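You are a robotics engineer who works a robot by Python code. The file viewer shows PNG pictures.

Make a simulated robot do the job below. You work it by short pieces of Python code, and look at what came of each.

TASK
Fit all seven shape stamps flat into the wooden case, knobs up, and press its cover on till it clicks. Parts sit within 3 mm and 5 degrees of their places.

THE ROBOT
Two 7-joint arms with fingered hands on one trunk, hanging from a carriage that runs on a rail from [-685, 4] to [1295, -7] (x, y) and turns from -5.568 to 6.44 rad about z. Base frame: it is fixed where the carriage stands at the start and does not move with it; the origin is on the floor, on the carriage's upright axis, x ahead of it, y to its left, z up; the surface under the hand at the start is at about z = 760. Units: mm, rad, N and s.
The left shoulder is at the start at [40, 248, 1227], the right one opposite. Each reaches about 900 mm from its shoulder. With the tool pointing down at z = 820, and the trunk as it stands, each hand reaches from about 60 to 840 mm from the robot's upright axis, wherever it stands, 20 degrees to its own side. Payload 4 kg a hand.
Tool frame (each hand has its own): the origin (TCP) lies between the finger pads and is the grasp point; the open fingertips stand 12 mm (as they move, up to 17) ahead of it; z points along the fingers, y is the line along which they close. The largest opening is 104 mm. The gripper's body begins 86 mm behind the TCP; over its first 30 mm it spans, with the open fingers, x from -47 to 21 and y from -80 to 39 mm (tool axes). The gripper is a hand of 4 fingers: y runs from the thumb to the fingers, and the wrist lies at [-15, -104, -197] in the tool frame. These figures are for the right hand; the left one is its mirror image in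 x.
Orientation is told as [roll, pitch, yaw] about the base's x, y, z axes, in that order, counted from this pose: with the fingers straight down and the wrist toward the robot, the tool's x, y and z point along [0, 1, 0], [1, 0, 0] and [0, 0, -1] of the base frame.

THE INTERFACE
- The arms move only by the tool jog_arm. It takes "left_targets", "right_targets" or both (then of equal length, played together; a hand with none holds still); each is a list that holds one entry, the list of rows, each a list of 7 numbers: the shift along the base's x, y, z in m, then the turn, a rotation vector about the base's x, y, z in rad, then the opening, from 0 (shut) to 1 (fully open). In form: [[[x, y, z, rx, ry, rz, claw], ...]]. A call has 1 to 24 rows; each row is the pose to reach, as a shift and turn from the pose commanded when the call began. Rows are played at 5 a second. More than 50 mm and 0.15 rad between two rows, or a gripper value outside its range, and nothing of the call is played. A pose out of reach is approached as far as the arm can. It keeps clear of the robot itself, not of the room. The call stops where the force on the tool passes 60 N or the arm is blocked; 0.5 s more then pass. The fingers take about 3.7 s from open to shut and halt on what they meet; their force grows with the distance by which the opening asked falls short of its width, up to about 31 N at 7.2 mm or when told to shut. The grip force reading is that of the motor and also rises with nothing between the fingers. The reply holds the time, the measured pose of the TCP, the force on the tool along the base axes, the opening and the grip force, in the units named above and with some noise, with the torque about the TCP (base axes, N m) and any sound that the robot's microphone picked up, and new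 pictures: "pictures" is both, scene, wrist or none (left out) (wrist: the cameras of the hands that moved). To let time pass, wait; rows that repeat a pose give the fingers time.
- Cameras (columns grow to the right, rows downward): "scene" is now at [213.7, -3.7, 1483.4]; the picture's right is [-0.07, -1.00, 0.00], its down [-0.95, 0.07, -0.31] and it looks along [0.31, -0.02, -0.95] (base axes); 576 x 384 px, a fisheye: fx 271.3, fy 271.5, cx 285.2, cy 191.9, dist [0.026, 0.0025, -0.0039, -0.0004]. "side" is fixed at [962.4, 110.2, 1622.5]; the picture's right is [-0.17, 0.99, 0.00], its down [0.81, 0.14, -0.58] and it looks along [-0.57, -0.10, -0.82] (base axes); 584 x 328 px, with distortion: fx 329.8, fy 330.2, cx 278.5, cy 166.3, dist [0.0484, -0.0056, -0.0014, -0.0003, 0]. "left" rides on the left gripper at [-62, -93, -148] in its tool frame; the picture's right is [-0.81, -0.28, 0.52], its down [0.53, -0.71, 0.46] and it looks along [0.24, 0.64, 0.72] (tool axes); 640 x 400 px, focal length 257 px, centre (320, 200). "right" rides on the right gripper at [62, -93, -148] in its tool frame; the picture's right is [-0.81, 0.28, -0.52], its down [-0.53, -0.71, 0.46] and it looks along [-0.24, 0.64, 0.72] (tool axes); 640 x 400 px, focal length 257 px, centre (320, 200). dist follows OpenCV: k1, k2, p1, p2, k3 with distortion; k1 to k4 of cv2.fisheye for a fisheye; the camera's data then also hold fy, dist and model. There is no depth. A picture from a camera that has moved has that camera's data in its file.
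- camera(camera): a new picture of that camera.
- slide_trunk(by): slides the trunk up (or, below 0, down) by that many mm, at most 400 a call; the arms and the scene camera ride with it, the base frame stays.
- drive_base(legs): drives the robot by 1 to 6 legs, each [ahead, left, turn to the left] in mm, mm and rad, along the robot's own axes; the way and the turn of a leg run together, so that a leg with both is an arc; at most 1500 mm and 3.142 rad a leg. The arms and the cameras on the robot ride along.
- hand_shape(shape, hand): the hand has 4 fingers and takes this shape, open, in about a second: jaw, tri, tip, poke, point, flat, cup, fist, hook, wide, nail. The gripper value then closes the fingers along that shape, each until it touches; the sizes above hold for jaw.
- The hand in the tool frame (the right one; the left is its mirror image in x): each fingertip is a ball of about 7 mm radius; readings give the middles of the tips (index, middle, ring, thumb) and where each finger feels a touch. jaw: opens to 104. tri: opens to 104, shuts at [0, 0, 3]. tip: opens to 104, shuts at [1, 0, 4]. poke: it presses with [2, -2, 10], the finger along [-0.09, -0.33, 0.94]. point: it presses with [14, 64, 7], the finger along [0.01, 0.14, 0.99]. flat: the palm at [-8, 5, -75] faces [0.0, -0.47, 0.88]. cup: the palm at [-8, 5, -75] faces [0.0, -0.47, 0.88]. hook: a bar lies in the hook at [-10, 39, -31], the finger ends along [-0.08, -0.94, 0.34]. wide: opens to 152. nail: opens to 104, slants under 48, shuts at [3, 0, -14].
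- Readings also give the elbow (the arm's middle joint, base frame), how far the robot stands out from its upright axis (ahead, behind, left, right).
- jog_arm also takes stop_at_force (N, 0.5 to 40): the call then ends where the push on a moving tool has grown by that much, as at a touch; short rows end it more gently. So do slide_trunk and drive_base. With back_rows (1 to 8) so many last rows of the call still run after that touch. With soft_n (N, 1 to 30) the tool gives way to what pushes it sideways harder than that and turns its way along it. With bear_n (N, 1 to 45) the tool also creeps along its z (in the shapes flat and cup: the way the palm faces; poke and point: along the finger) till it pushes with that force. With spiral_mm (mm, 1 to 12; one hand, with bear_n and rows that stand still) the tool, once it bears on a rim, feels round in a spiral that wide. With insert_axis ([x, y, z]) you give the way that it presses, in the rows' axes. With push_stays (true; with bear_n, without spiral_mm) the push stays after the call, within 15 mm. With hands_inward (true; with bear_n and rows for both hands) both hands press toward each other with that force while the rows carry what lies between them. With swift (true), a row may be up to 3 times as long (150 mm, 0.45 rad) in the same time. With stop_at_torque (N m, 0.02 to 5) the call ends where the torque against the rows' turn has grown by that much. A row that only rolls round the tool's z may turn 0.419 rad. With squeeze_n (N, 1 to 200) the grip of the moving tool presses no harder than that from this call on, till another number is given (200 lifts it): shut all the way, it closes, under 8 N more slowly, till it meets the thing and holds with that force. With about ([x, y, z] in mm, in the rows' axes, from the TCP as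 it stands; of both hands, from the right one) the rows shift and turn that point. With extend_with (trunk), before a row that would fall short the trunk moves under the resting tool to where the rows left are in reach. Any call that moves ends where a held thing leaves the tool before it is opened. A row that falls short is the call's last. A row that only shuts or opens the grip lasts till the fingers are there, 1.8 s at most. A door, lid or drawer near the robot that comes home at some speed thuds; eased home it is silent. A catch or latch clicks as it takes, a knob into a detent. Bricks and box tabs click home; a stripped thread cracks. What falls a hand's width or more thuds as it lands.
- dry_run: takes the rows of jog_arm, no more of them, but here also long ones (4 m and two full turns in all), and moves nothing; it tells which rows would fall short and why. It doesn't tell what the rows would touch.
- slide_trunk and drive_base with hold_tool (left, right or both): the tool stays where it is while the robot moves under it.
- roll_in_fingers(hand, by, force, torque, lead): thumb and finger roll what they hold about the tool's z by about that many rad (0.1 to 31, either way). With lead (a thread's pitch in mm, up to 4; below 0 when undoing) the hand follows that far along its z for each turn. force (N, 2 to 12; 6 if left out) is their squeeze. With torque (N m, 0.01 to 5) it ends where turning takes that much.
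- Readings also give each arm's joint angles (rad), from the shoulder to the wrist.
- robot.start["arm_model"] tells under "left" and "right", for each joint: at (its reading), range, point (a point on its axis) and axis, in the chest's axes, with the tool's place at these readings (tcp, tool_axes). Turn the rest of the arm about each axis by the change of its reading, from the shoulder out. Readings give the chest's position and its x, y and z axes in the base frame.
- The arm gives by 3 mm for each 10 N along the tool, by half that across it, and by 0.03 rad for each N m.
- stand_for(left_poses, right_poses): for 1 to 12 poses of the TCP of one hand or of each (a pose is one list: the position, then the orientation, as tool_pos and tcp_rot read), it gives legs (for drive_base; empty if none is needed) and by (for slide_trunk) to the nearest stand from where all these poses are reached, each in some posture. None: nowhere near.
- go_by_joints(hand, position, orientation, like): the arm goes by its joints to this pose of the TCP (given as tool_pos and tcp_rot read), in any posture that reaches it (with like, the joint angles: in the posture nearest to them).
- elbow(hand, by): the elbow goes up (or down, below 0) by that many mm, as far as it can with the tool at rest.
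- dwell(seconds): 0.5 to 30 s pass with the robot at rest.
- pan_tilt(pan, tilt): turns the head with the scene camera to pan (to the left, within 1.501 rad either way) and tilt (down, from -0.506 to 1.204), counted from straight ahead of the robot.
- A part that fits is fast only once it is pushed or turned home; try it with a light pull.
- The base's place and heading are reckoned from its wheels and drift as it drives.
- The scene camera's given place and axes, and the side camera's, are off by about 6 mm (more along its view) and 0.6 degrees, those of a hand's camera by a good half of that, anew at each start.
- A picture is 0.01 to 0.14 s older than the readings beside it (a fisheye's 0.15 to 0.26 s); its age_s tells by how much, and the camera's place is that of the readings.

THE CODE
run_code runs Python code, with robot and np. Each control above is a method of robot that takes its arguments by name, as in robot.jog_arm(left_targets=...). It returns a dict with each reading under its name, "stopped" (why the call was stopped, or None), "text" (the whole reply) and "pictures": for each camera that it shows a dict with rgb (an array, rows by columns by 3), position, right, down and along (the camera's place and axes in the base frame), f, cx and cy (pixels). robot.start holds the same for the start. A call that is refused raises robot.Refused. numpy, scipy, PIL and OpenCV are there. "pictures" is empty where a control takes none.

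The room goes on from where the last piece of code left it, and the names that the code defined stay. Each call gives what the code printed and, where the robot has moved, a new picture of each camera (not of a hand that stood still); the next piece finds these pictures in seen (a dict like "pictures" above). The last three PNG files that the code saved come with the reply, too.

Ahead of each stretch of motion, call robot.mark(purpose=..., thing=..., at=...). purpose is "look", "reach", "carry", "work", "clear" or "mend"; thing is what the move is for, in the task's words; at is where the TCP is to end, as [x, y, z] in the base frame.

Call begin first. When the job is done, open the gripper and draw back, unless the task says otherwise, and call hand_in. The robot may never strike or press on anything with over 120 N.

Request:
begin()

```text
The code runs in /workdir/runs/start0.
time_s: 0.0
left_tool_pos: [490.9, 269.7, 1058.1]
left_tcp_rot: [0.001, 0.0, 0.0]
left_wrist_force: [0.0, 0.4, -1.0]
left_wrist_torque: [0.0, 0.0, -0.01]
left_opening: 103.9
left_gripper_force: 0.1
left_shape: jaw
left_fingertips: [[-6.1, 57.8, 3.4], [10.7, 58.1, 4.1], [27.7, 59.8, 0.1], [0.2, -59.2, 2.7]]
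left_joint angles: [0.459, 0.518, -0.099, 2.246, 0.522, -1.93, 0.414]
left_elbow: [194.6, 403.7, 985.2]
right_tool_pos: [509.5, -145.3, 1041.0]
right_tcp_rot: [-0.002, 0.0, -0.001]
right_wrist_force: [-1.0, -0.1, -0.7]
right_wrist_torque: [0.0, -0.01, 0.0]
right_opening: 103.9
right_gripper_force: 0.2
right_shape: jaw
right_fingertips: [[6.1, 57.7, 3.1], [-11.0, 59.4, 3.5], [-27.9, 58.7, -0.2], [-0.3, -59.2, 2.1]]
right_joint angles: [0.496, 0.068, -0.291, 2.154, 0.023, -1.99, 0.307]
right_elbow: [220.4, -262.9, 954.9]
trunk travel left (down, up): [-349.0, 414.0]
robot x, y, heading: [-2.1, -0.6, 0.001]
stands out: [586.0, 94.0, 481.0, 324.0]
chest position: [0.3, 0.5, 1227.1]
chest axes: [[1.0, 0.0, 0.0], [0.0, 1.0, 0.0], [0.0, 0.0, 1.0]]
head pan, tilt: [-0.07, 1.251]
at 0 s; pictures: scene, right, left, side
```

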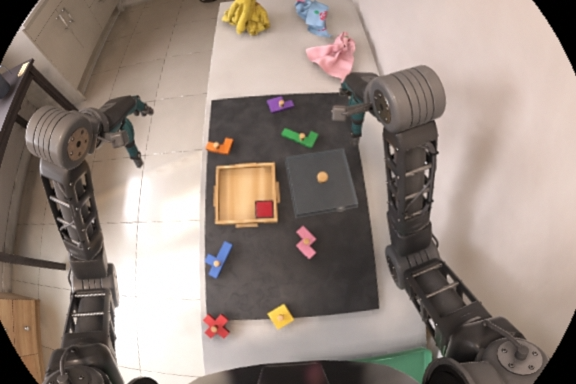

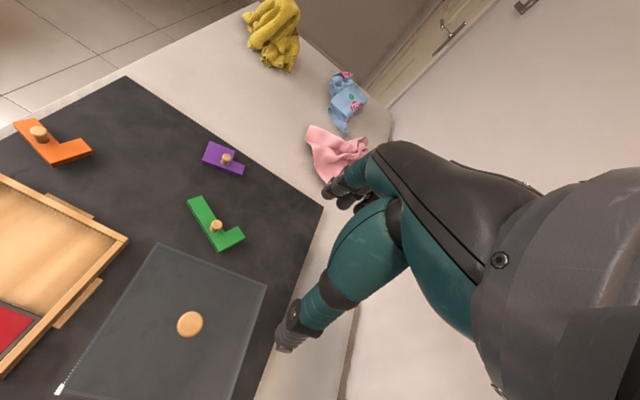

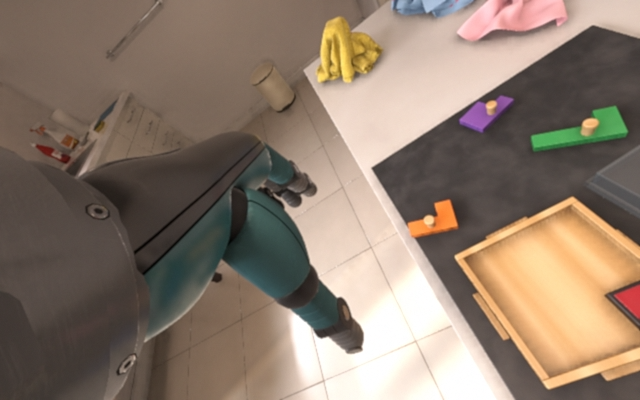

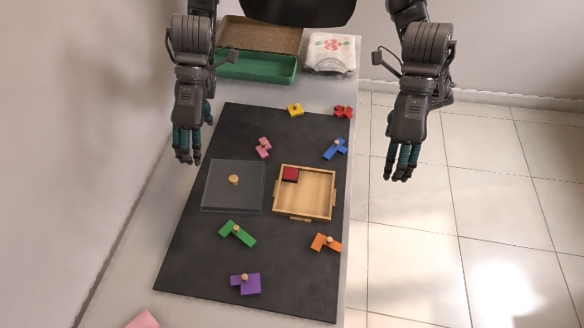

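```python
import cv2, os, time
from PIL import Image
print(os.getcwd())
S=robot.start
print(S.keys())
for k,v in S['pictures'].items():
    print(k,{a:(b if a!='rgb' else b.shape) for a,b in v.items()})
print(S['arm_model'])
def save(img,name,box=None,s=1):
    if box is not None:
        img=img[box[1]:box[3],box[0]:box[2]]
    img=cv2.resize(img,None,fx=s,fy=s,interpolation=cv2.INTER_CUBIC)
    Image.fromarray(img).save(name)
P0=S['pictures']
save(P0['scene']['rgb'],'a.png',(180,80,400,350),4)
save(P0['side']['rgb'],'b.png',(170,90,380,310),5)
```

```text
/workdir/runs/start0
dict_keys(['stopped', 'text', 'time_s', 'left_tool_pos', 'left_tcp_rot', 'left_wrist_force', 'left_wrist_torque', 'left_opening', 'left_gripper_force', 'left_shape', 'left_fingertips', 'left_joint angles', 'left_elbow', 'right_tool_pos', 'right_tcp_rot', 'right_wrist_force', 'right_wrist_torque', 'right_opening', 'right_gripper_force', 'right_shape', 'right_fingertips', 'right_joint angles', 'right_elbow', 'trunk travel left (down, up)', 'robot x, y, heading', 'stands out', 'chest position', 'chest axes', 'head pan, tilt', 'pictures', 'arm_model'])
scene {'position': array([ 213.7,   -3.7, 1483.4]), 'right': array([-0.0698, -0.9976,  0.    ]), 'down': array([-0.9471,  0.0662, -0.314 ]), 'along': array([ 0.3132, -0.0219, -0.9494]), 'f': 271.3, 'cx': 285.2, 'cy': 191.9, 'fy': 271.5, 'dist': array([ 0.026 ,  0.0025, -0.0039, -0.0004]), 'model': 'fisheye', 'age_s': 0.214, 'rgb': (384, 576, 3)}
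right {'position': array([ 418. ,  -83.6, 1189.3]), 'right': array([ 0.2761, -0.8105,  0.5165]), 'down': array([-0.7129, -0.5331, -0.4556]), 'along': array([ 0.6447, -0.2425, -0.7251]), 'f': 257.0, 'cx': 320.0, 'cy': 200.0, 'age_s': 0.037, 'rgb': (400, 640, 3)}
left {'position': array([ 398.7,  207.3, 1205.7]), 'right': array([-0.2756, -0.8099, -0.5177]), 'down': array([-0.7141,  0.533 , -0.4538]), 'along': array([ 0.6435,  0.2447, -0.7253]), 'f': 257.0, 'cx': 320.0, 'cy': 200.0, 'age_s': 0.056, 'rgb': (400, 640, 3)}
side {'position': array([ 962.4,  110.2, 1622.5]), 'right': array([-0.166 ,  0.9861,  0.    ]), 'down': array([ 0.8057,  0.1357, -0.5765]), 'along': array([-0.5685, -0.0957, -0.8171]), 'f': 329.8, 'cx': 278.5, 'cy': 166.3, 'fy': 330.2, 'dist': array([ 0.0484, -0.0056, -0.0014, -0.0003,  0.    ]), 'model': 'radial', 'age_s': 0.053, 'rgb': (328, 584, 3)}
{'left': {'at': [0.45902, 0.51801, -0.09879, 2.24641, 0.52098, -1.93068, 0.41417], 'range': [[-1.15192, 2.96706], [-0.40143, 2.56563], [-2.56563, 2.56563], [0.03491, 2.51327], [-2.86234, 2.86234], [-2.00713, 2.00713], [-3.00197, 3.00197]], 'point': [[40.0, 176.5, 0.0], [40.0, 248.3, 0.0], [77.5, 296.5, -75.8], [193.0, 406.3, -240.5], [272.9, 374.2, -161.9], [385.8, 284.1, 28.6], [418.9, 284.1, -15.3]], 'axis': [[0.0, -1.0, 0.0], [0.8965, 0.0, 0.443], [-0.3849, -0.4951, 0.7789], [0.1298, -0.8646, -0.4854], [-0.4723, 0.3766, -0.797], [-0.3214, -0.9155, -0.2421], [-0.6018, 0.0001, 0.7986]], 'slides': [False, False, False, False, False, False, False], 'tcp': [490.3, 269.1, -168.7], 'tool_axes': [[0.0001, 1.0, -0.0001], [1.0, -0.0001, 0.0], [0.0, -0.0001, -1.0]]}, 'right': {'at': [0.4948, 0.0672, -0.29077, 2.15304, 0.02269, -1.98933, 0.30631], 'range': [[-1.15192, 2.96706], [-0.40143, 2.56563], [-2.56563, 2.56563],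 [0.03491, 2.51327], [-2.86234, 2.86234], [-2.00713, 2.00713], [-3.00197, 3.00197]], 'point': [[40.0, -176.5, 0.0], [40.0, -248.3, 0.0], [86.1, -254.8, -85.5], [219.9, -261.3, -271.4], [297.3, -227.1, -191.1], [405.1, -161.2, 11.8], [438.2, -161.2, -32.2]], 'axis': [[0.0, -1.0, 0.0], [-0.88, 0.0, -0.4749], [0.4738, -0.0672, -0.8781], [0.2217, -0.9559, 0.1928], [0.4512, 0.2758, 0.8487], [0.2413, -0.9533, 0.1815], [0.6017, 0.0002, -0.7987]], 'slides': [False, False, False, False, False, False, False], 'tcp': [509.6, -146.2, -185.5], 'tool_axes': [[-0.0004, 1.0, -0.0001], [1.0, 0.0004, -0.0002], [-0.0002, -0.0001, -1.0]]}}
at 0 s; pictures: a.png, b.png
```

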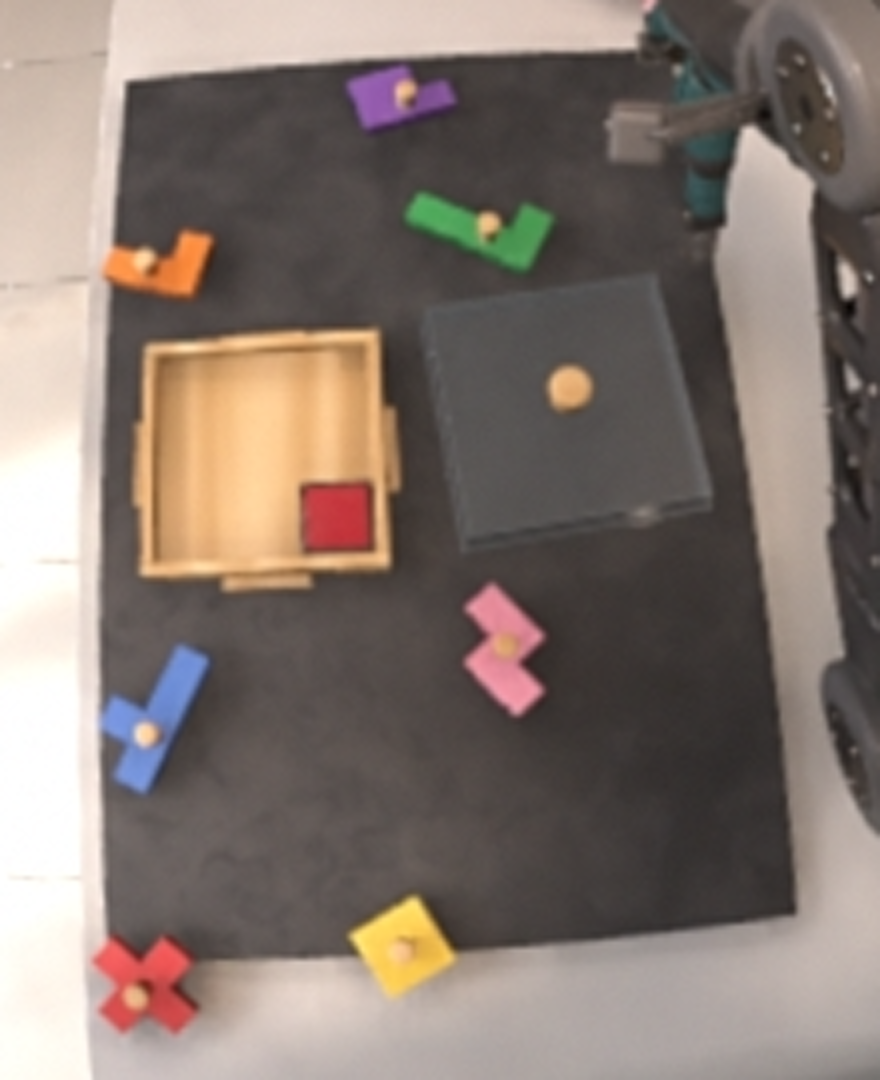

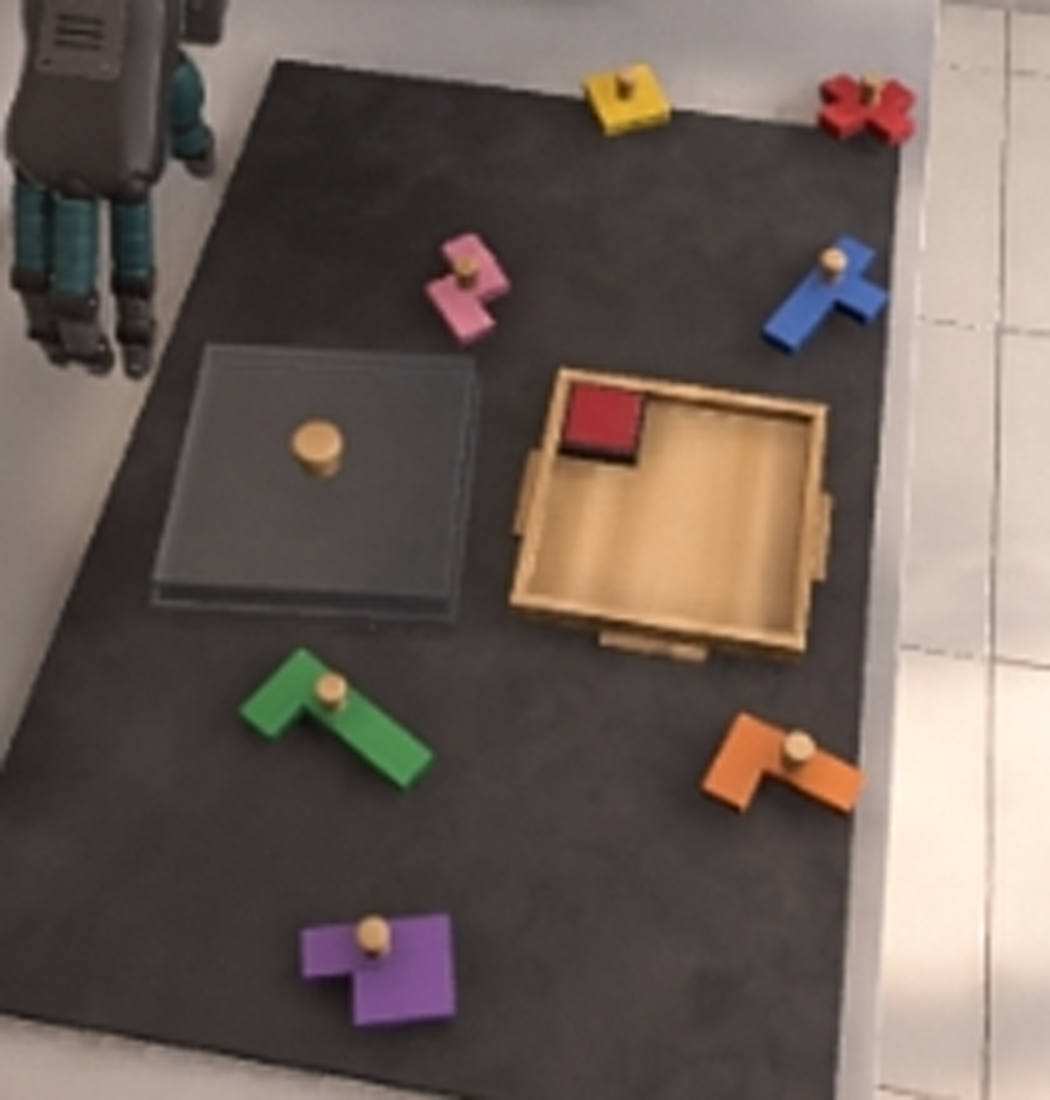

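```python
def grab(cam,n=6):
    acc=None
    for i in range(n):
        r=robot.camera(camera=cam)
        p=r['pictures'][cam]
        acc=p['rgb'].astype(np.float32) if acc is None else acc+p['rgb']
    p=dict(p); p['f32']=acc/n; p['rgb']=np.clip(acc/n+0.5,0,255).astype(np.uint8)
    return p
r=robot.camera(camera='scene'); print(r['text'])
A={c:grab(c,8) for c in ['scene','side','left','right']}
for k,v in A.items():
    print(k,{a:b for a,b in v.items() if a not in('rgb','f32')})
save(A['right']['rgb'],'a.png',(0,100,340,400),3.5)
save(A['left']['rgb'],'b.png',(380,70,640,400),3.5)
save(A['scene']['rgb'],'c.png',(190,150,330,345),6)
```

```text
taken
scene {'position': array([ 213.7,   -3.7, 1483.4]), 'right': array([-0.0698, -0.9976,  0.    ]), 'down': array([-0.9471,  0.0662, -0.314 ]), 'along': array([ 0.3132, -0.0219, -0.9494]), 'f': 271.3, 'cx': 285.2, 'cy': 191.9, 'fy': 271.5, 'dist': array([ 0.026 ,  0.0025, -0.0039, -0.0004]), 'model': 'fisheye', 'age_s': 0.214}
side {'position': array([ 962.4,  110.2, 1622.5]), 'right': array([-0.166 ,  0.9861,  0.    ]), 'down': array([ 0.8057,  0.1357, -0.5765]), 'along': array([-0.5685, -0.0957, -0.8171]), 'f': 329.8, 'cx': 278.5, 'cy': 166.3, 'fy': 330.2, 'dist': array([ 0.0484, -0.0056, -0.0014, -0.0003,  0.    ]), 'model': 'radial', 'age_s': 0.053}
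left {'position': array([ 398.7,  207.3, 1205.7]), 'right': array([-0.2756, -0.8099, -0.5177]), 'down': array([-0.7141,  0.533 , -0.4538]), 'along': array([ 0.6435,  0.2447, -0.7253]), 'f': 257.0, 'cx': 320.0, 'cy': 200.0, 'age_s': 0.056}
right {'position': array([ 418. ,  -83.6, 1189.3]), 'right': array([ 0.2761, -0.8105,  0.5165]), 'down': array([-0.7129, -0.5331, -0.4556]), 'along': array([ 0.6447, -0.2425, -0.7251]), 'f': 257.0, 'cx': 320.0, 'cy': 200.0, 'age_s': 0.037}
at 0 s; pictures: a.png, b.png, c.png
```

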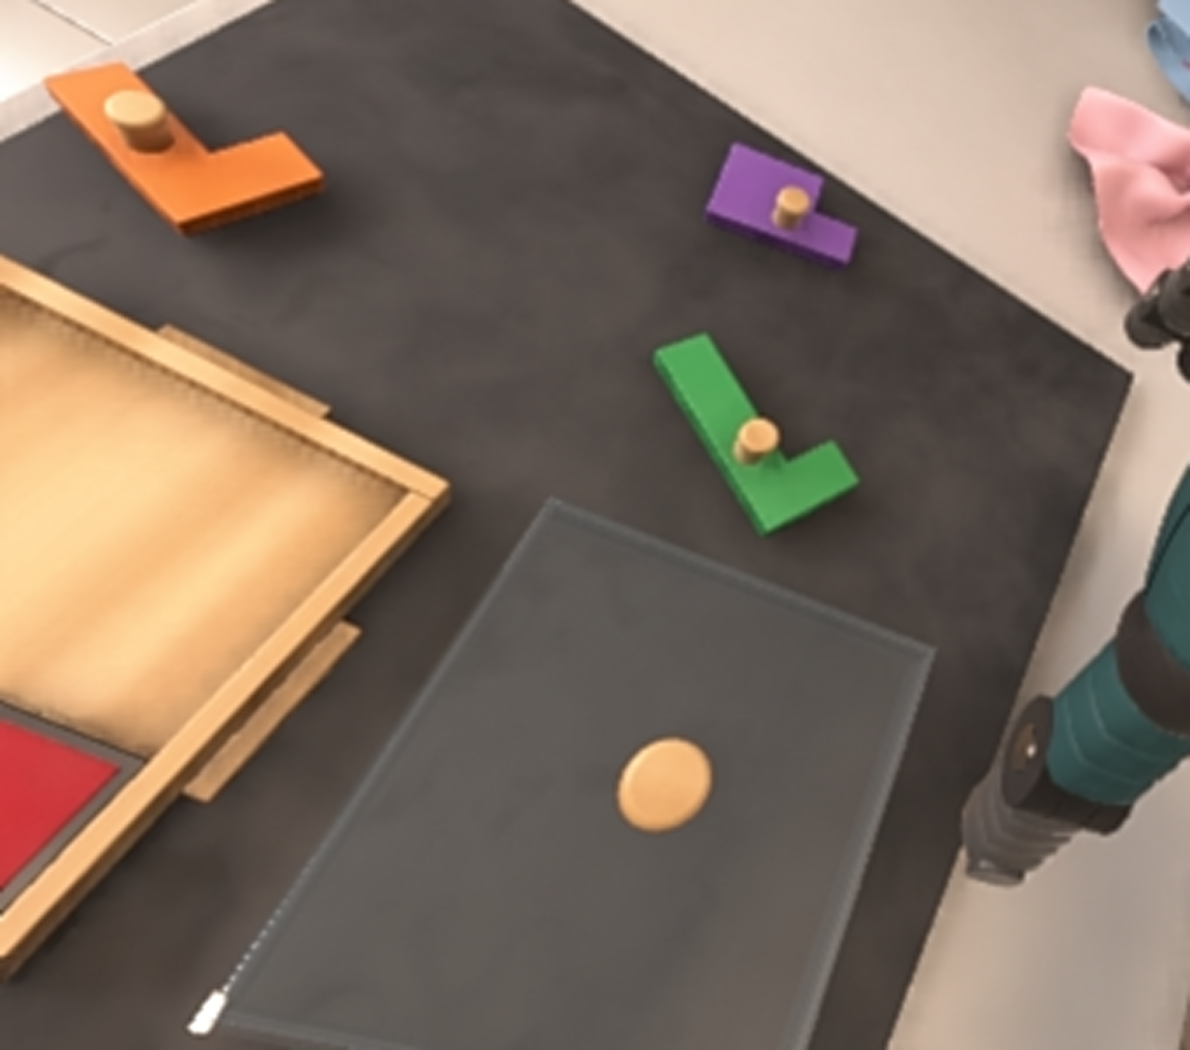

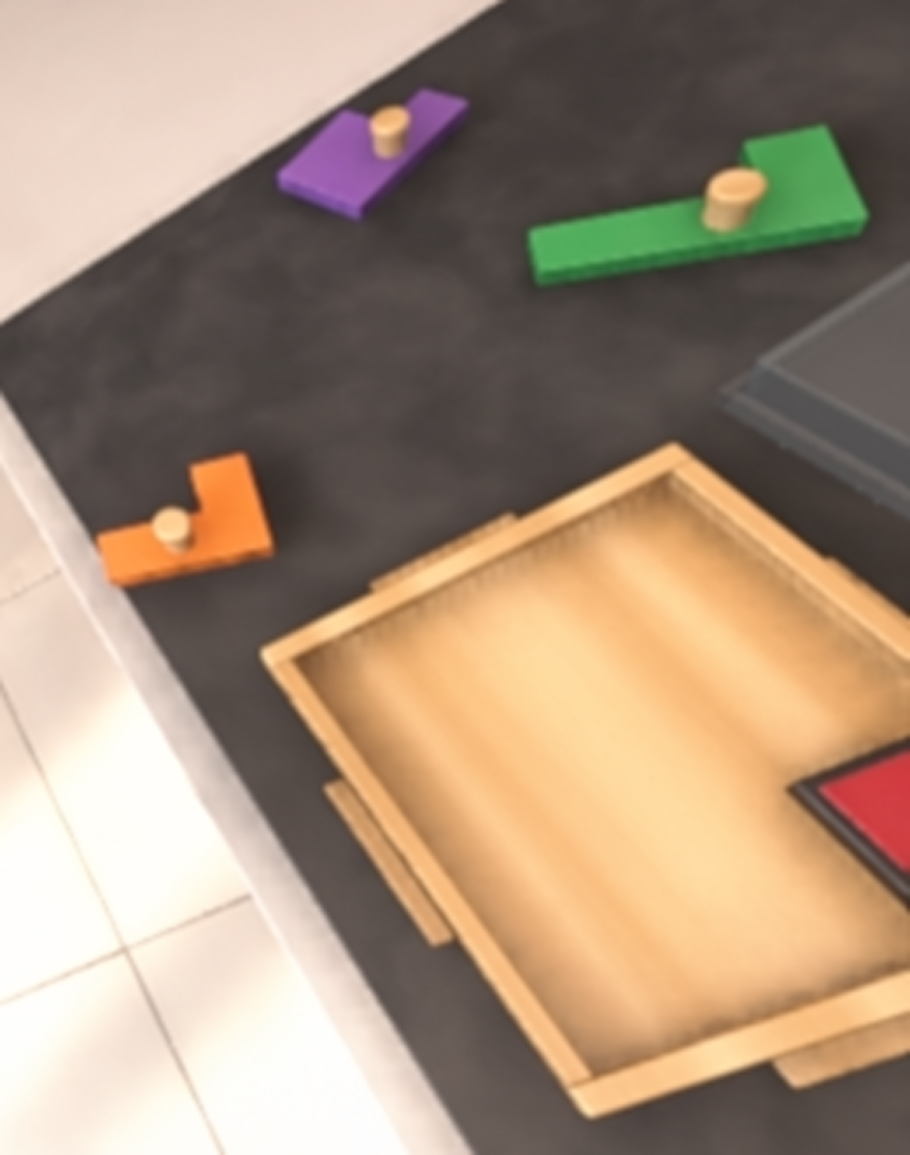

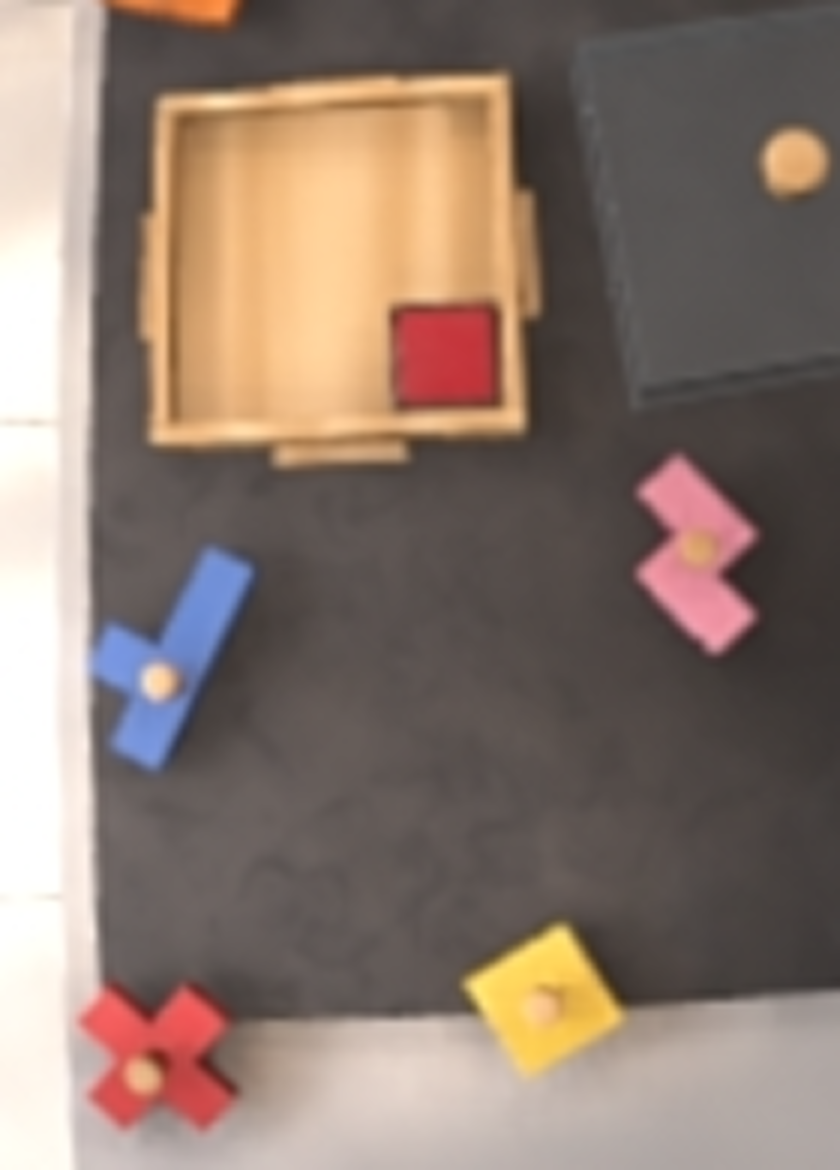

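```python
from scipy.spatial.transform import Rotation as Ro
from scipy.optimize import least_squares
def camR(p):
    R=np.array([p['right'],p['down'],p['along']]).T
    u,_,vt=np.linalg.svd(R); return u@vt
def proj(p,X):
    X=np.asarray(X,float); sh=X.shape[:-1]
    Q=(X.reshape(-1,3)-p['position'])@(p['R'] if 'R' in p else camR(p))
    x=Q[:,0]/Q[:,2]; y=Q[:,1]/Q[:,2]
    m=p.get('model')
    if m=='fisheye':
        r=np.hypot(x,y)+1e-12; t=np.arctan(r); k=p['dist']
        td=t*(1+k[0]*t**2+k[1]*t**4+k[2]*t**6+k[3]*t**8); x=x*td/r; y=y*td/r
    elif m=='radial':
        k1,k2,p1,p2,k3=p['dist']; r2=x*x+y*y; g=1+k1*r2+k2*r2**2+k3*r2**3
        x,y=x*g+2*p1*x*y+p2*(r2+2*x*x), y*g+p1*(r2+2*y*y)+2*p2*x*y
    return np.stack([p['f']*x+p['cx'],p.get('fy',p['f'])*y+p['cy']],-1).reshape(sh+(2,))
def ray(p,uv):
    uv=np.asarray(uv,float).reshape(-1,1,2)
    K=np.array([[p['f'],0,p['cx']],[0,p.get('fy',p['f']),p['cy']],[0,0,1]])
    m=p.get('model')
    if m=='fisheye': n=cv2.fisheye.undistortPoints(uv,K,np.array(p['dist']))
    elif m=='radial': n=cv2.undistortPoints(uv,K,np.array(p['dist']))
    else: n=cv2.undistortPoints(uv,K,None)
    d=np.c_[n.reshape(-1,2),np.ones(len(uv))]@(p['R'] if 'R' in p else camR(p)).T
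    return d/np.linalg.norm(d,axis=1)[:,None]
def onz(p,uv,z):
    d=ray(p,uv); return p['position']+d*((z-p['position'][2])/d[:,2])[:,None]
def tri(obs):
    M=np.zeros((3,3)); b=np.zeros(3)
    for p,uv in obs:
        d=ray(p,uv)[0]; N=np.eye(3)-np.outer(d,d); M+=N; b+=N@p['position']
    X=np.linalg.solve(M,b)
    return X,[np.round(proj(p,X)-uv,1) for p,uv in obs]
def ortho(p,z,x0,x1,y0,y1,s=2,grid=50):
    xs=x1-np.arange(int((x1-x0)*s))/s; ys=y1-np.arange(int((y1-y0)*s))/s
    X,Y=np.meshgrid(xs,ys,indexing='ij')
    uv=proj(p,np.stack([X,Y,np.full_like(X,z)],-1)).astype(np.float32)
    im=cv2.remap(p['rgb'],uv[...,0],uv[...,1],cv2.INTER_CUBIC)
    if grid:
        for x in np.arange(np.ceil(x0/grid)*grid,x1,grid):
            r=int((x1-x)*s); cv2.putText(im,str(int(x)),(2,r),0,0.4,(0,255,255),1)
            for y in np.arange(np.ceil(y0/grid)*grid,y1,grid):
                cv2.drawMarker(im,(int((y1-y)*s),r),(0,255,255),0,5,1)
        for y in np.arange(np.ceil(y0/grid)*grid,y1,grid):
            cv2.putText(im,str(int(y)),(int((y1-y)*s),12),0,0.4,(0,255,255),1)
    return im
def cp(u,v,x0,y0,s): return np.array([(u+0.5)/s-0.5+x0,(v+0.5)/s-0.5+y0])
sc=lambda u,v:(A['scene'],cp(u,v,180,80,4)); sd=lambda u,v:(A['side'],cp(u,v,170,90,5))
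rr=lambda u,v:(A['right'],cp(u,v,0,100,3.5)); ll=lambda u,v:(A['left'],cp(u,v,380,70,3.5))
print('green knob',tri([sc(488,223),sd(331,687),rr(758,436),ll(736,184)]))
print('green knob',tri([rr(758,436),ll(736,184)]))
print('orange knob',tri([sc(145,260),sd(798,745),rr(134,108),ll(172,523)]))
print('orange knob',tri([rr(134,108),ll(172,523)]))
print('purple knob',tri([sc(405,90),sd(373,932),rr(792,199),ll(390,120)]))
print('orange corner',tri([rr(179,222),ll(272,543)]))
print('case corner',tri([rr(448,484),ll(675,443),sc(380,328),sd(512,598)]))
print('case corner',tri([rr(448,484),ll(675,443)]))
print('cover knob',tri([rr(664,784),sc(570,385),sd(317,441)]))
print('mat corner',tri([(A['right'],np.array([323,206.5])),(A['left'],np.array([592,26]))]))
Image.fromarray(np.hstack([ortho(A[c],772,80,800,-260,240,1.5) for c in ['scene','side']])).save('a.png')
Image.fromarray(np.hstack([ortho(A[c],772,300,800,-260,240,1.8) for c in ['left','right']])).save('b.png')
```

```text
green knob (array([605.87054786, -71.57202911, 797.23711544]), [array([-2.5,  1.1]), array([-1.7, -0.1]), array([1.4, 0.2]), array([ 0.5, -1.3])])
green knob (array([604.77702426, -69.70472398, 797.26716369]), [array([-0.1,  0.1]), array([-0.1, -0.1])])
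orange knob (array([597.66205715, 180.38661995, 796.92014341]), [array([-2.7,  0.7]), array([-1.7,  0.1]), array([1.6, 0.7]), array([ 1. , -1.2])])
orange knob (array([597.60520043, 182.73583374, 795.80614945]), [array([-0.2,  0.2]), array([-0.1, -0.2])])
purple knob (array([729.89728336, -18.65341787, 797.73856765]), [array([-2.5,  1.1]), array([-1.5, -0. ]), array([1.6, 0.5]), array([ 0.5, -1.3])])
orange corner (array([574.75564702, 151.14273132, 776.51454911]), [array([-0.4,  0.4]), array([-0.3, -0.3])])
case corner (array([531.88309507,  12.98343619, 786.052378  ]), [array([0.8, 0.4]), array([ 1.1, -2.4]), array([-3.2,  1.4]), array([-2.1,  0.1])])
case corner (array([531.70285705,  14.70593311, 783.01069866]), [array([-0.5,  0.6]), array([-0.6, -0.6])])
cover knob (array([ 467.61627055, -111.81734486,  823.26564172]), [array([1.8, 0.1]), array([-2.6,  0.6]), array([-1.8, -0.4])])
mat corner (array([ 781.26792537, -237.16747731,  765.61748225]), [array([-0.4,  0.6]), array([-0.5, -0.7])])
at 0 s; pictures: a.png, b.png
```

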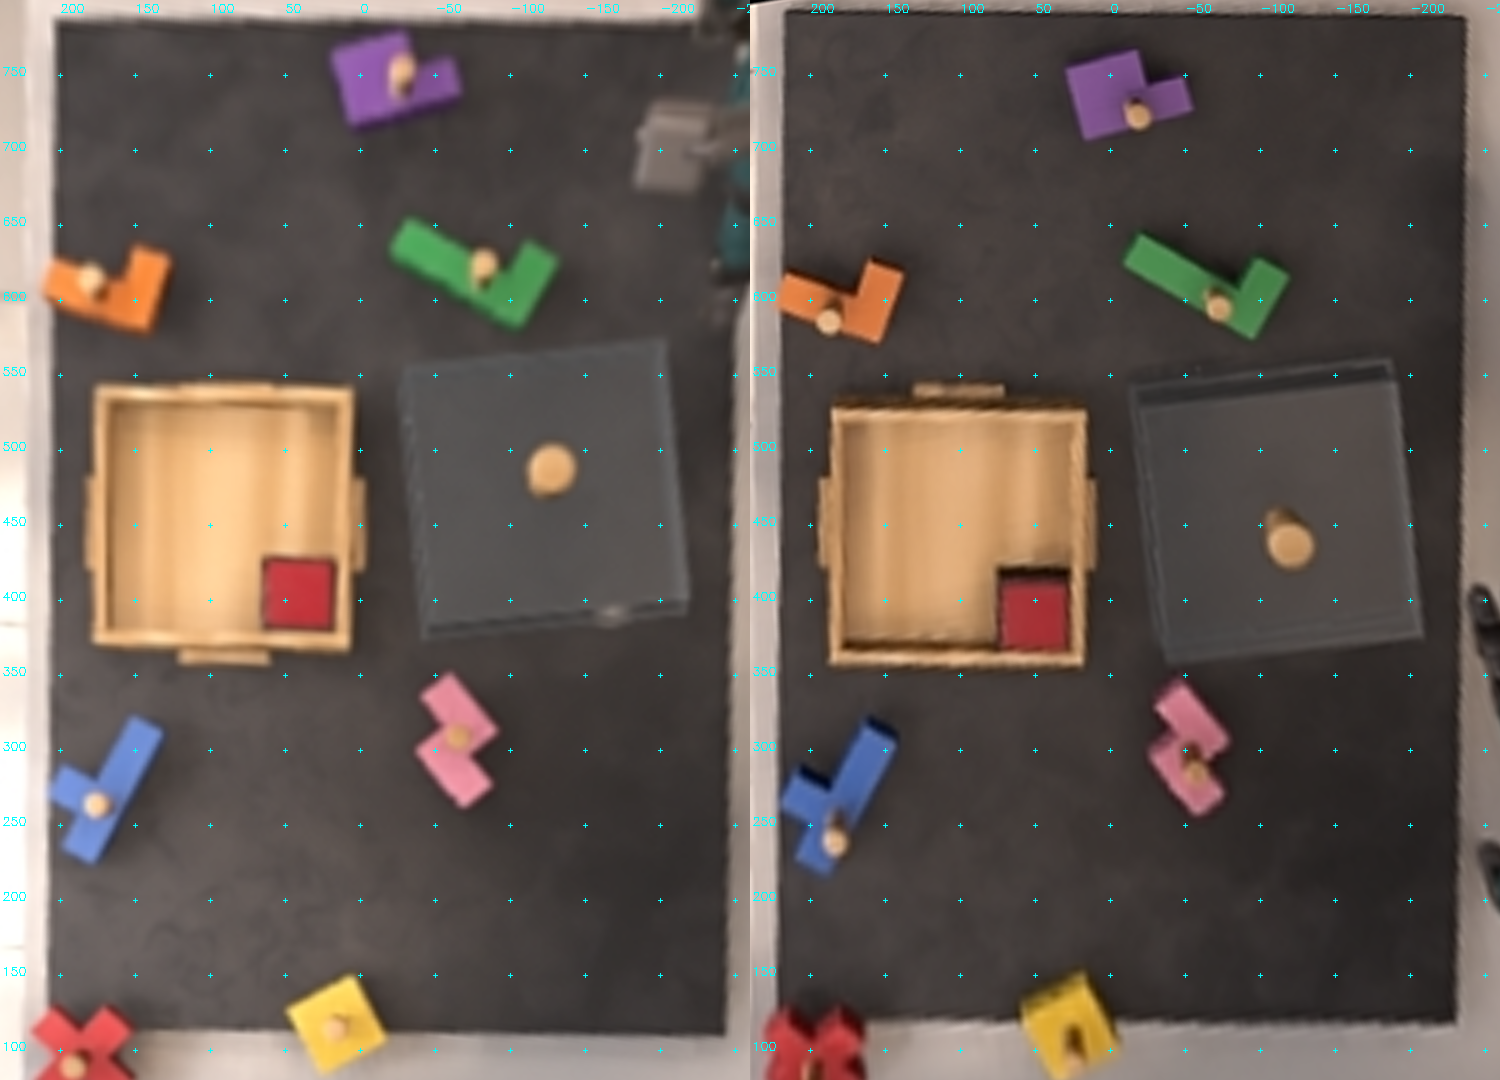

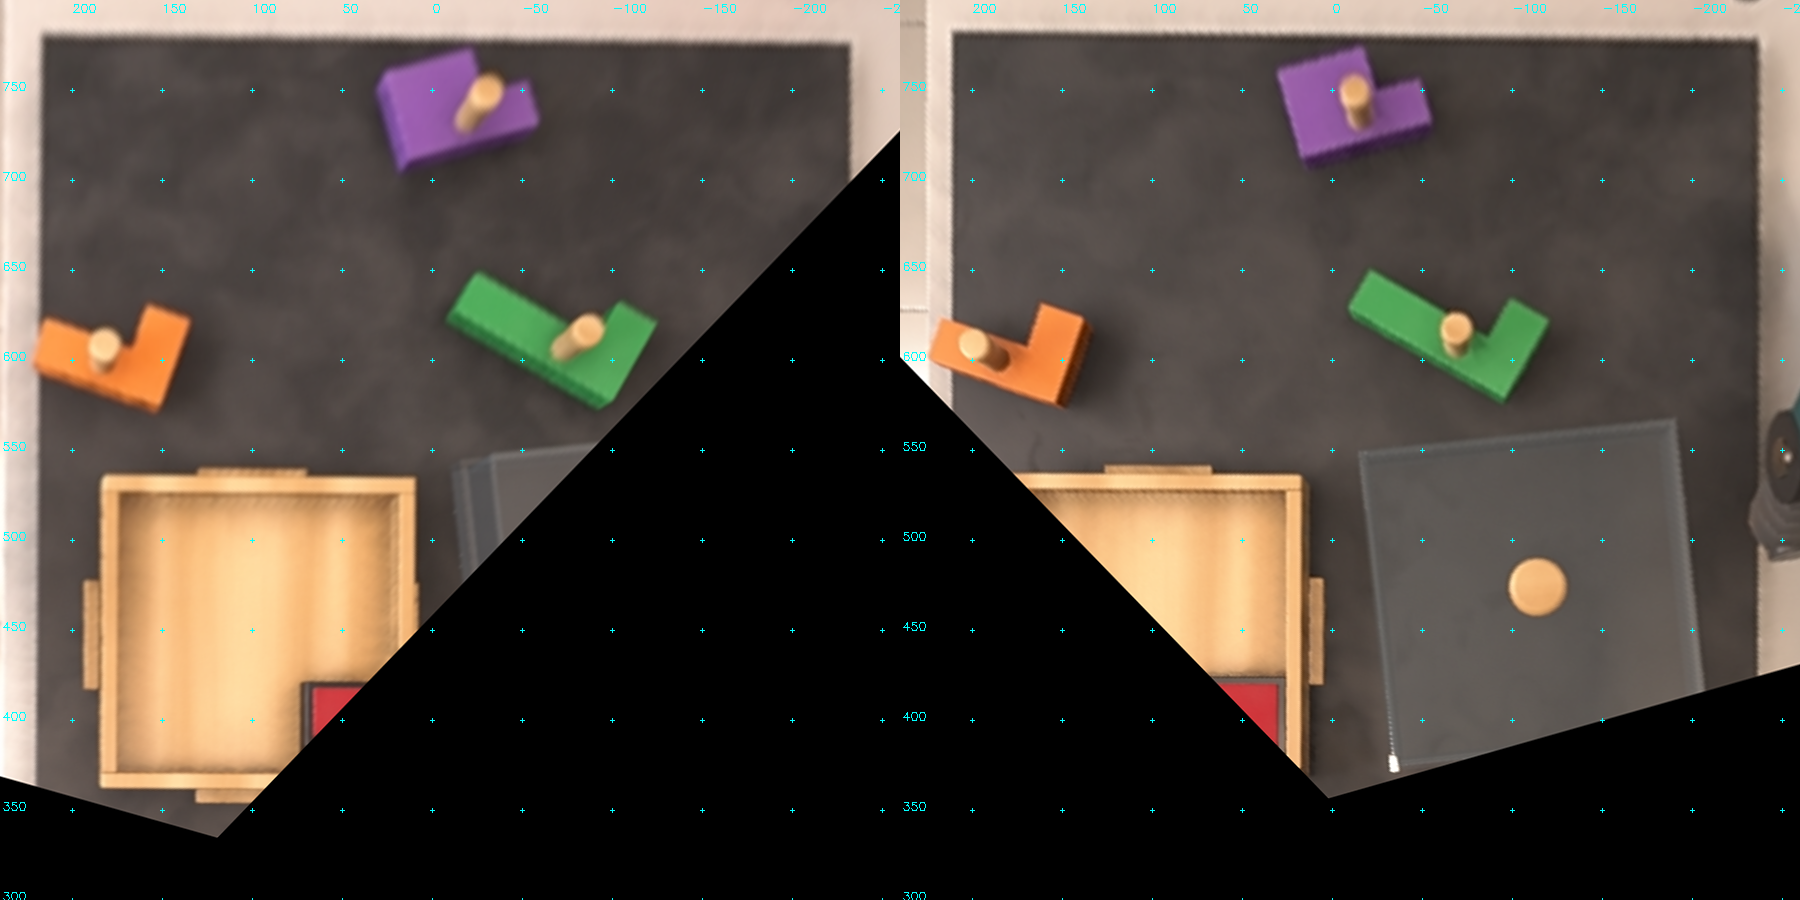

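```python
SH={'purple':[(0,0),(0,1),(0,2),(1,1),(1,2)],'green':[(0,0),(0,1),(0,2),(0,3),(1,0)],'orange':[(0,0),(0,1),(0,2),(1,0)],
'blue':[(0,0),(1,0),(2,0),(3,0),(1,1)],'pink':[(2,0),(1,0),(1,1),(0,1)],'yellow':[(0,0),(0,1),(1,0),(1,1)],'red':[(1,0),(0,1),(1,1),(2,1),(1,2)]}
KN={'purple':(0,1),'green':(0,1),'orange':(0,1),'blue':(1,0),'pink':(1,.5),'yellow':(.5,.5),'red':(1,1)}
free={(i,j) for i in range(6) for j in range(6)}-{(0,0),(0,1),(1,0),(1,1)}
def rotc(c,k):
    i,j=c
    for _ in range(k): i,j=-j,i
    return (i,j)
PL={}
for n,cs in SH.items():
    L=[];seen_=set()
    for k in range(4):
        rc=[rotc(c,k) for c in cs]; kn=rotc(KN[n],k)
        for a in range(-6,10):
            for b in range(-6,10):
                s=frozenset((i+a,j+b) for i,j in rc)
                if s<=free and s not in seen_: seen_.add(s); L.append((s,k,(kn[0]+a,kn[1]+b)))
    PL[n]=L
sols=[]
def rec(fr,rem,cur):
    if not rem: sols.append(dict(cur)); return
    c=min(fr)
    for n in rem:
        for pl in PL[n]:
            if c in pl[0] and pl[0]<=fr:
                cur[n]=pl; rec(fr-pl[0],[m for m in rem if m!=n],cur); del cur[n]
rec(frozenset(free),list(SH),{})
print(len(sols))
for s in sols:
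    for i in range(5,-1,-1):
        print(' '.join(next((n[:2] for n in s if (i,j) in s[n][0]),'..') for j in range(5,-1,-1)))
    print({n:s[n][1:] for n in s});print()
```

```text
1
or or or ye ye bl
or pu pu ye ye bl
gr pu pu re bl bl
gr pu re re re bl
gr pi pi re .. ..
gr gr pi pi .. ..
{'pink': (1, (0.5, 3)), 'green': (3, (1, 5)), 'red': (0, (2, 2)), 'blue': (0, (3, 0)), 'purple': (3, (3, 4)), 'yellow': (0, (4.5, 1.5)), 'orange': (2, (5, 4))}
at 0 s; pictures: none, as the robot has not moved
```

```python
SOL=sols[0]
R0=np.array([[0,1,0],[1,0,0],[0,0,-1.]]).T
def Rtool(rot): return Ro.from_euler('xyz',rot).as_matrix()@R0
st={'left':np.array(S['left_tool_pos']),'right':np.array(S['right_tool_pos'])}
def dry(hand,wps):
    rows=[list((np.array(w[:3])-st[hand])/1000)+[0,0,float(np.radians(w[3])),0.4] for w in wps]
    return robot.dry_run(**{hand+'_targets':[rows]})
r=dry('right',[(605,-70,850,60),(605,-70,790,60),(605,-70,850,60),(410,162,850,0),(410,162,795,0)])
print(r)
r=dry('left',[(598,182,850,60),(598,182,790,60),(598,182,850,60),(510,137,850,-101),(510,137,795,-101)])
print(r['text'])
r=dry('right',[(598,182,850,120),(598,182,790,120),(598,182,850,120),(510,137,850,-41),(510,137,795,-41)])
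print(r['text'])
r=dry('right',[(400,0,850,60),(85,190,850,90),(85,190,790,90)])
print(r['text'])
```

```text
{'stopped': None, 'text': 'every row is in reach\nright fingertips at the last pose, as now bent (base frame): [[468.0, 167.0, 792.0], [469.0, 150.0, 791.0], [469.0, 133.0, 795.0], [351.0, 161.0, 793.0]]', 'every row is in reach': '', 'right fingertips at the last pose, as now bent (base frame)': [[468.0, 167.0, 792.0], [469.0, 150.0, 791.0], [469.0, 133.0, 795.0], [351.0, 161.0, 793.0]], 'pictures': {}}
every row is in reach
left fingertips at the last pose, as now bent (base frame): [[492.0, 81.0, 792.0], [509.0, 76.0, 791.0], [525.0, 72.0, 795.0], [521.0, 194.0, 793.0]]
right hand would fall short: row 1, 2, 3, 4 (row 1: the arm is stretched; short by 45.0 mm and 0.244 rad; another posture of the arm reaches the last pose; with extend_with the robot looks for a place from which the rows are in reach)
right fingertips at the last pose, as now bent (base frame): [[558.0, 103.0, 792.0], [547.0, 89.0, 791.0], [536.0, 76.0, 795.0], [466.0, 175.0, 793.0]]
right hand would fall short: row 2 (row 2: the arm would meet the robot's body; short by 27.0 mm and 0.035 rad; another posture of the arm reaches the last pose; with extend_with the robot looks for a place from which the rows are in reach)
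right fingertips at the last pose, as now bent (base frame): [[79.0, 247.0, 787.0], [96.0, 248.0, 786.0], [113.0, 248.0, 790.0], [85.0, 130.0, 788.0]]
at 0 s; pictures: scene, side
```

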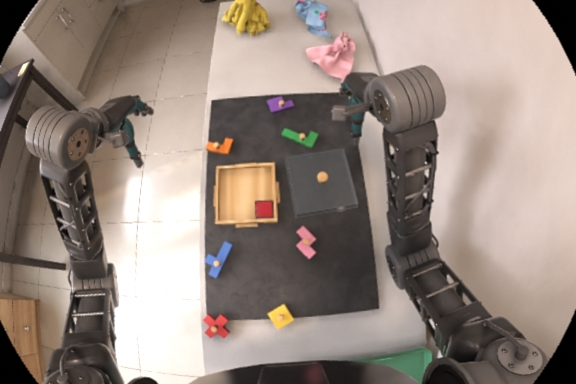

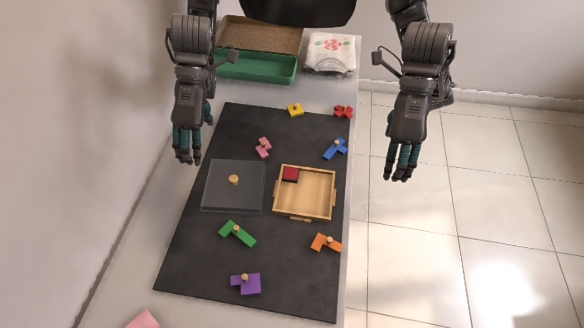

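```python
K0={'green':(605,-70),'orange':(598,182),'purple':(730,-17),'blue':(260,183),'pink':(305,-57),'yellow':(115,25),'red':(90,195),'cover':(465,-110),'case':(448,100)}
yaws=list(range(-150,151,15))
print(' '*14,' '.join('%4d'%y for y in yaws))
for n,(x,y) in K0.items():
    for h in ['left','right']:
        out=[]
        for yw in yaws:
            t=dry(h,[(448,100,880,-15 if h=='left' else 25),(x,y,850,yw),(x,y,788,yw)])['text']
            out.append('  ok' if t.startswith('every') else ('   S' if 'stretched' in t else '   B' if 'body' in t else '   J' if 'joint' in t else '   O' if 'other arm' in t else '   ?'))
        print('%7s %6s'%(n,h),' '.join(out))
```

```text
-150 -135 -120 -105  -90  -75  -60  -45  -30  -15    0   15   30   45   60   75   90  105  120  135  150
  green   left    S    S    S    S   ok   ok   ok   ok   ok   ok   ok   ok   ok    B    B    B    O    B    O    O    O
  green  right    S    S    S    J   ok   ok   ok   ok   ok   ok   ok   ok   ok   ok   ok   ok   ok   ok    S    S    S
 orange   left    S    S   ok   ok   ok   ok   ok   ok   ok   ok   ok   ok   ok   ok   ok   ok   ok   ok   ok    S    S
 orange  right    J    J    J    J    J    J    J    J    J    J   ok   ok   ok   ok   ok   ok    J    J    J    J    J
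 purple   left    S    S    S    S    S    S    S    S    S   ok   ok    S    J    J    J    J    J    J    J    J    J
 purple  right    J    J    J    J    J    J    J    S    S   ok   ok   ok   ok    S    S    S    S    S    S    S    S
   blue   left   ok   ok   ok   ok   ok   ok    J    J    J    J    J    J    J    J   ok   ok    B    B    B    B    J
   blue  right    J    J    J    J    J    J    J    J   ok   ok   ok   ok   ok   ok   ok   ok   ok   ok   ok   ok   ok
   pink   left   ok   ok   ok   ok   ok   ok   ok   ok   ok   ok   ok   ok   ok   ok    O    J    J    J    J    J    J
   pink  right    J    J    J    J    J    J   ok   ok   ok   ok   ok   ok   ok   ok   ok   ok   ok   ok   ok   ok   ok
 yellow   left   ok   ok    J    J    J    J    J    J    J    J    J    B    B    B    B    B    B    B    B    B    B
 yellow  right    J    J    J    J    J    J    B    B    B    B    B    B    B    B    B    J    J   ok   ok   ok   ok
    red   left    J    J    J    J    J    J    J    J    J    J    J    J    J    J    J    J    J    J    B    B    B
    red  right    J    J    J    J    J    J    J    B    B    B    B    B    B    B    B    B    B   ok   ok   ok   ok
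  cover   left   ok   ok   ok   ok   ok   ok   ok   ok   ok   ok   ok   ok   ok    B   ok    O    O    O    O    O    O
  cover  right    J    J    J    J   ok   ok   ok   ok   ok   ok   ok   ok   ok   ok   ok   ok   ok   ok   ok   ok   ok
   case   left   ok   ok   ok   ok   ok   ok   ok   ok   ok   ok   ok   ok   ok   ok   ok   ok   ok    J    J    J    J
   case  right    J    J    J    J   ok   ok   ok   ok   ok   ok   ok   ok   ok   ok   ok   ok   ok   ok   ok   ok   ok
at 0 s; pictures: scene, side
```

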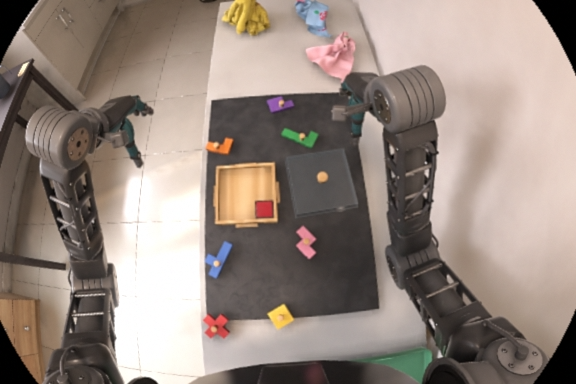

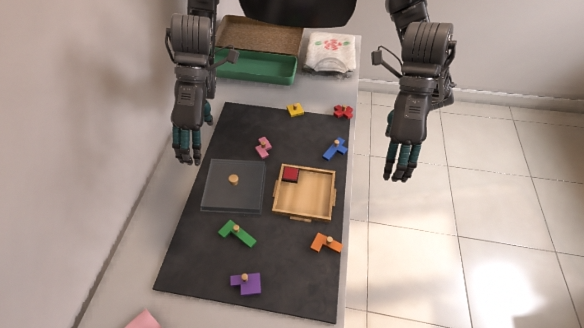

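```python
Image.fromarray(np.hstack([ortho(A[c],763,-400,1400,-600,400,0.6,100) for c in ['scene','side','right']])).save('a.png')
def enh(im):
    lab=cv2.cvtColor(im,cv2.COLOR_RGB2LAB); lab[...,0]=cv2.createCLAHE(4,(4,4)).apply(lab[...,0]); return cv2.cvtColor(lab,cv2.COLOR_LAB2RGB)
save(enh(A['side']['rgb']),'b.png',None,2.5)
save(enh(A['right']['rgb']),'c.png',None,2.2)
```

```text
at 0 s; pictures: a.png, b.png, c.png
```

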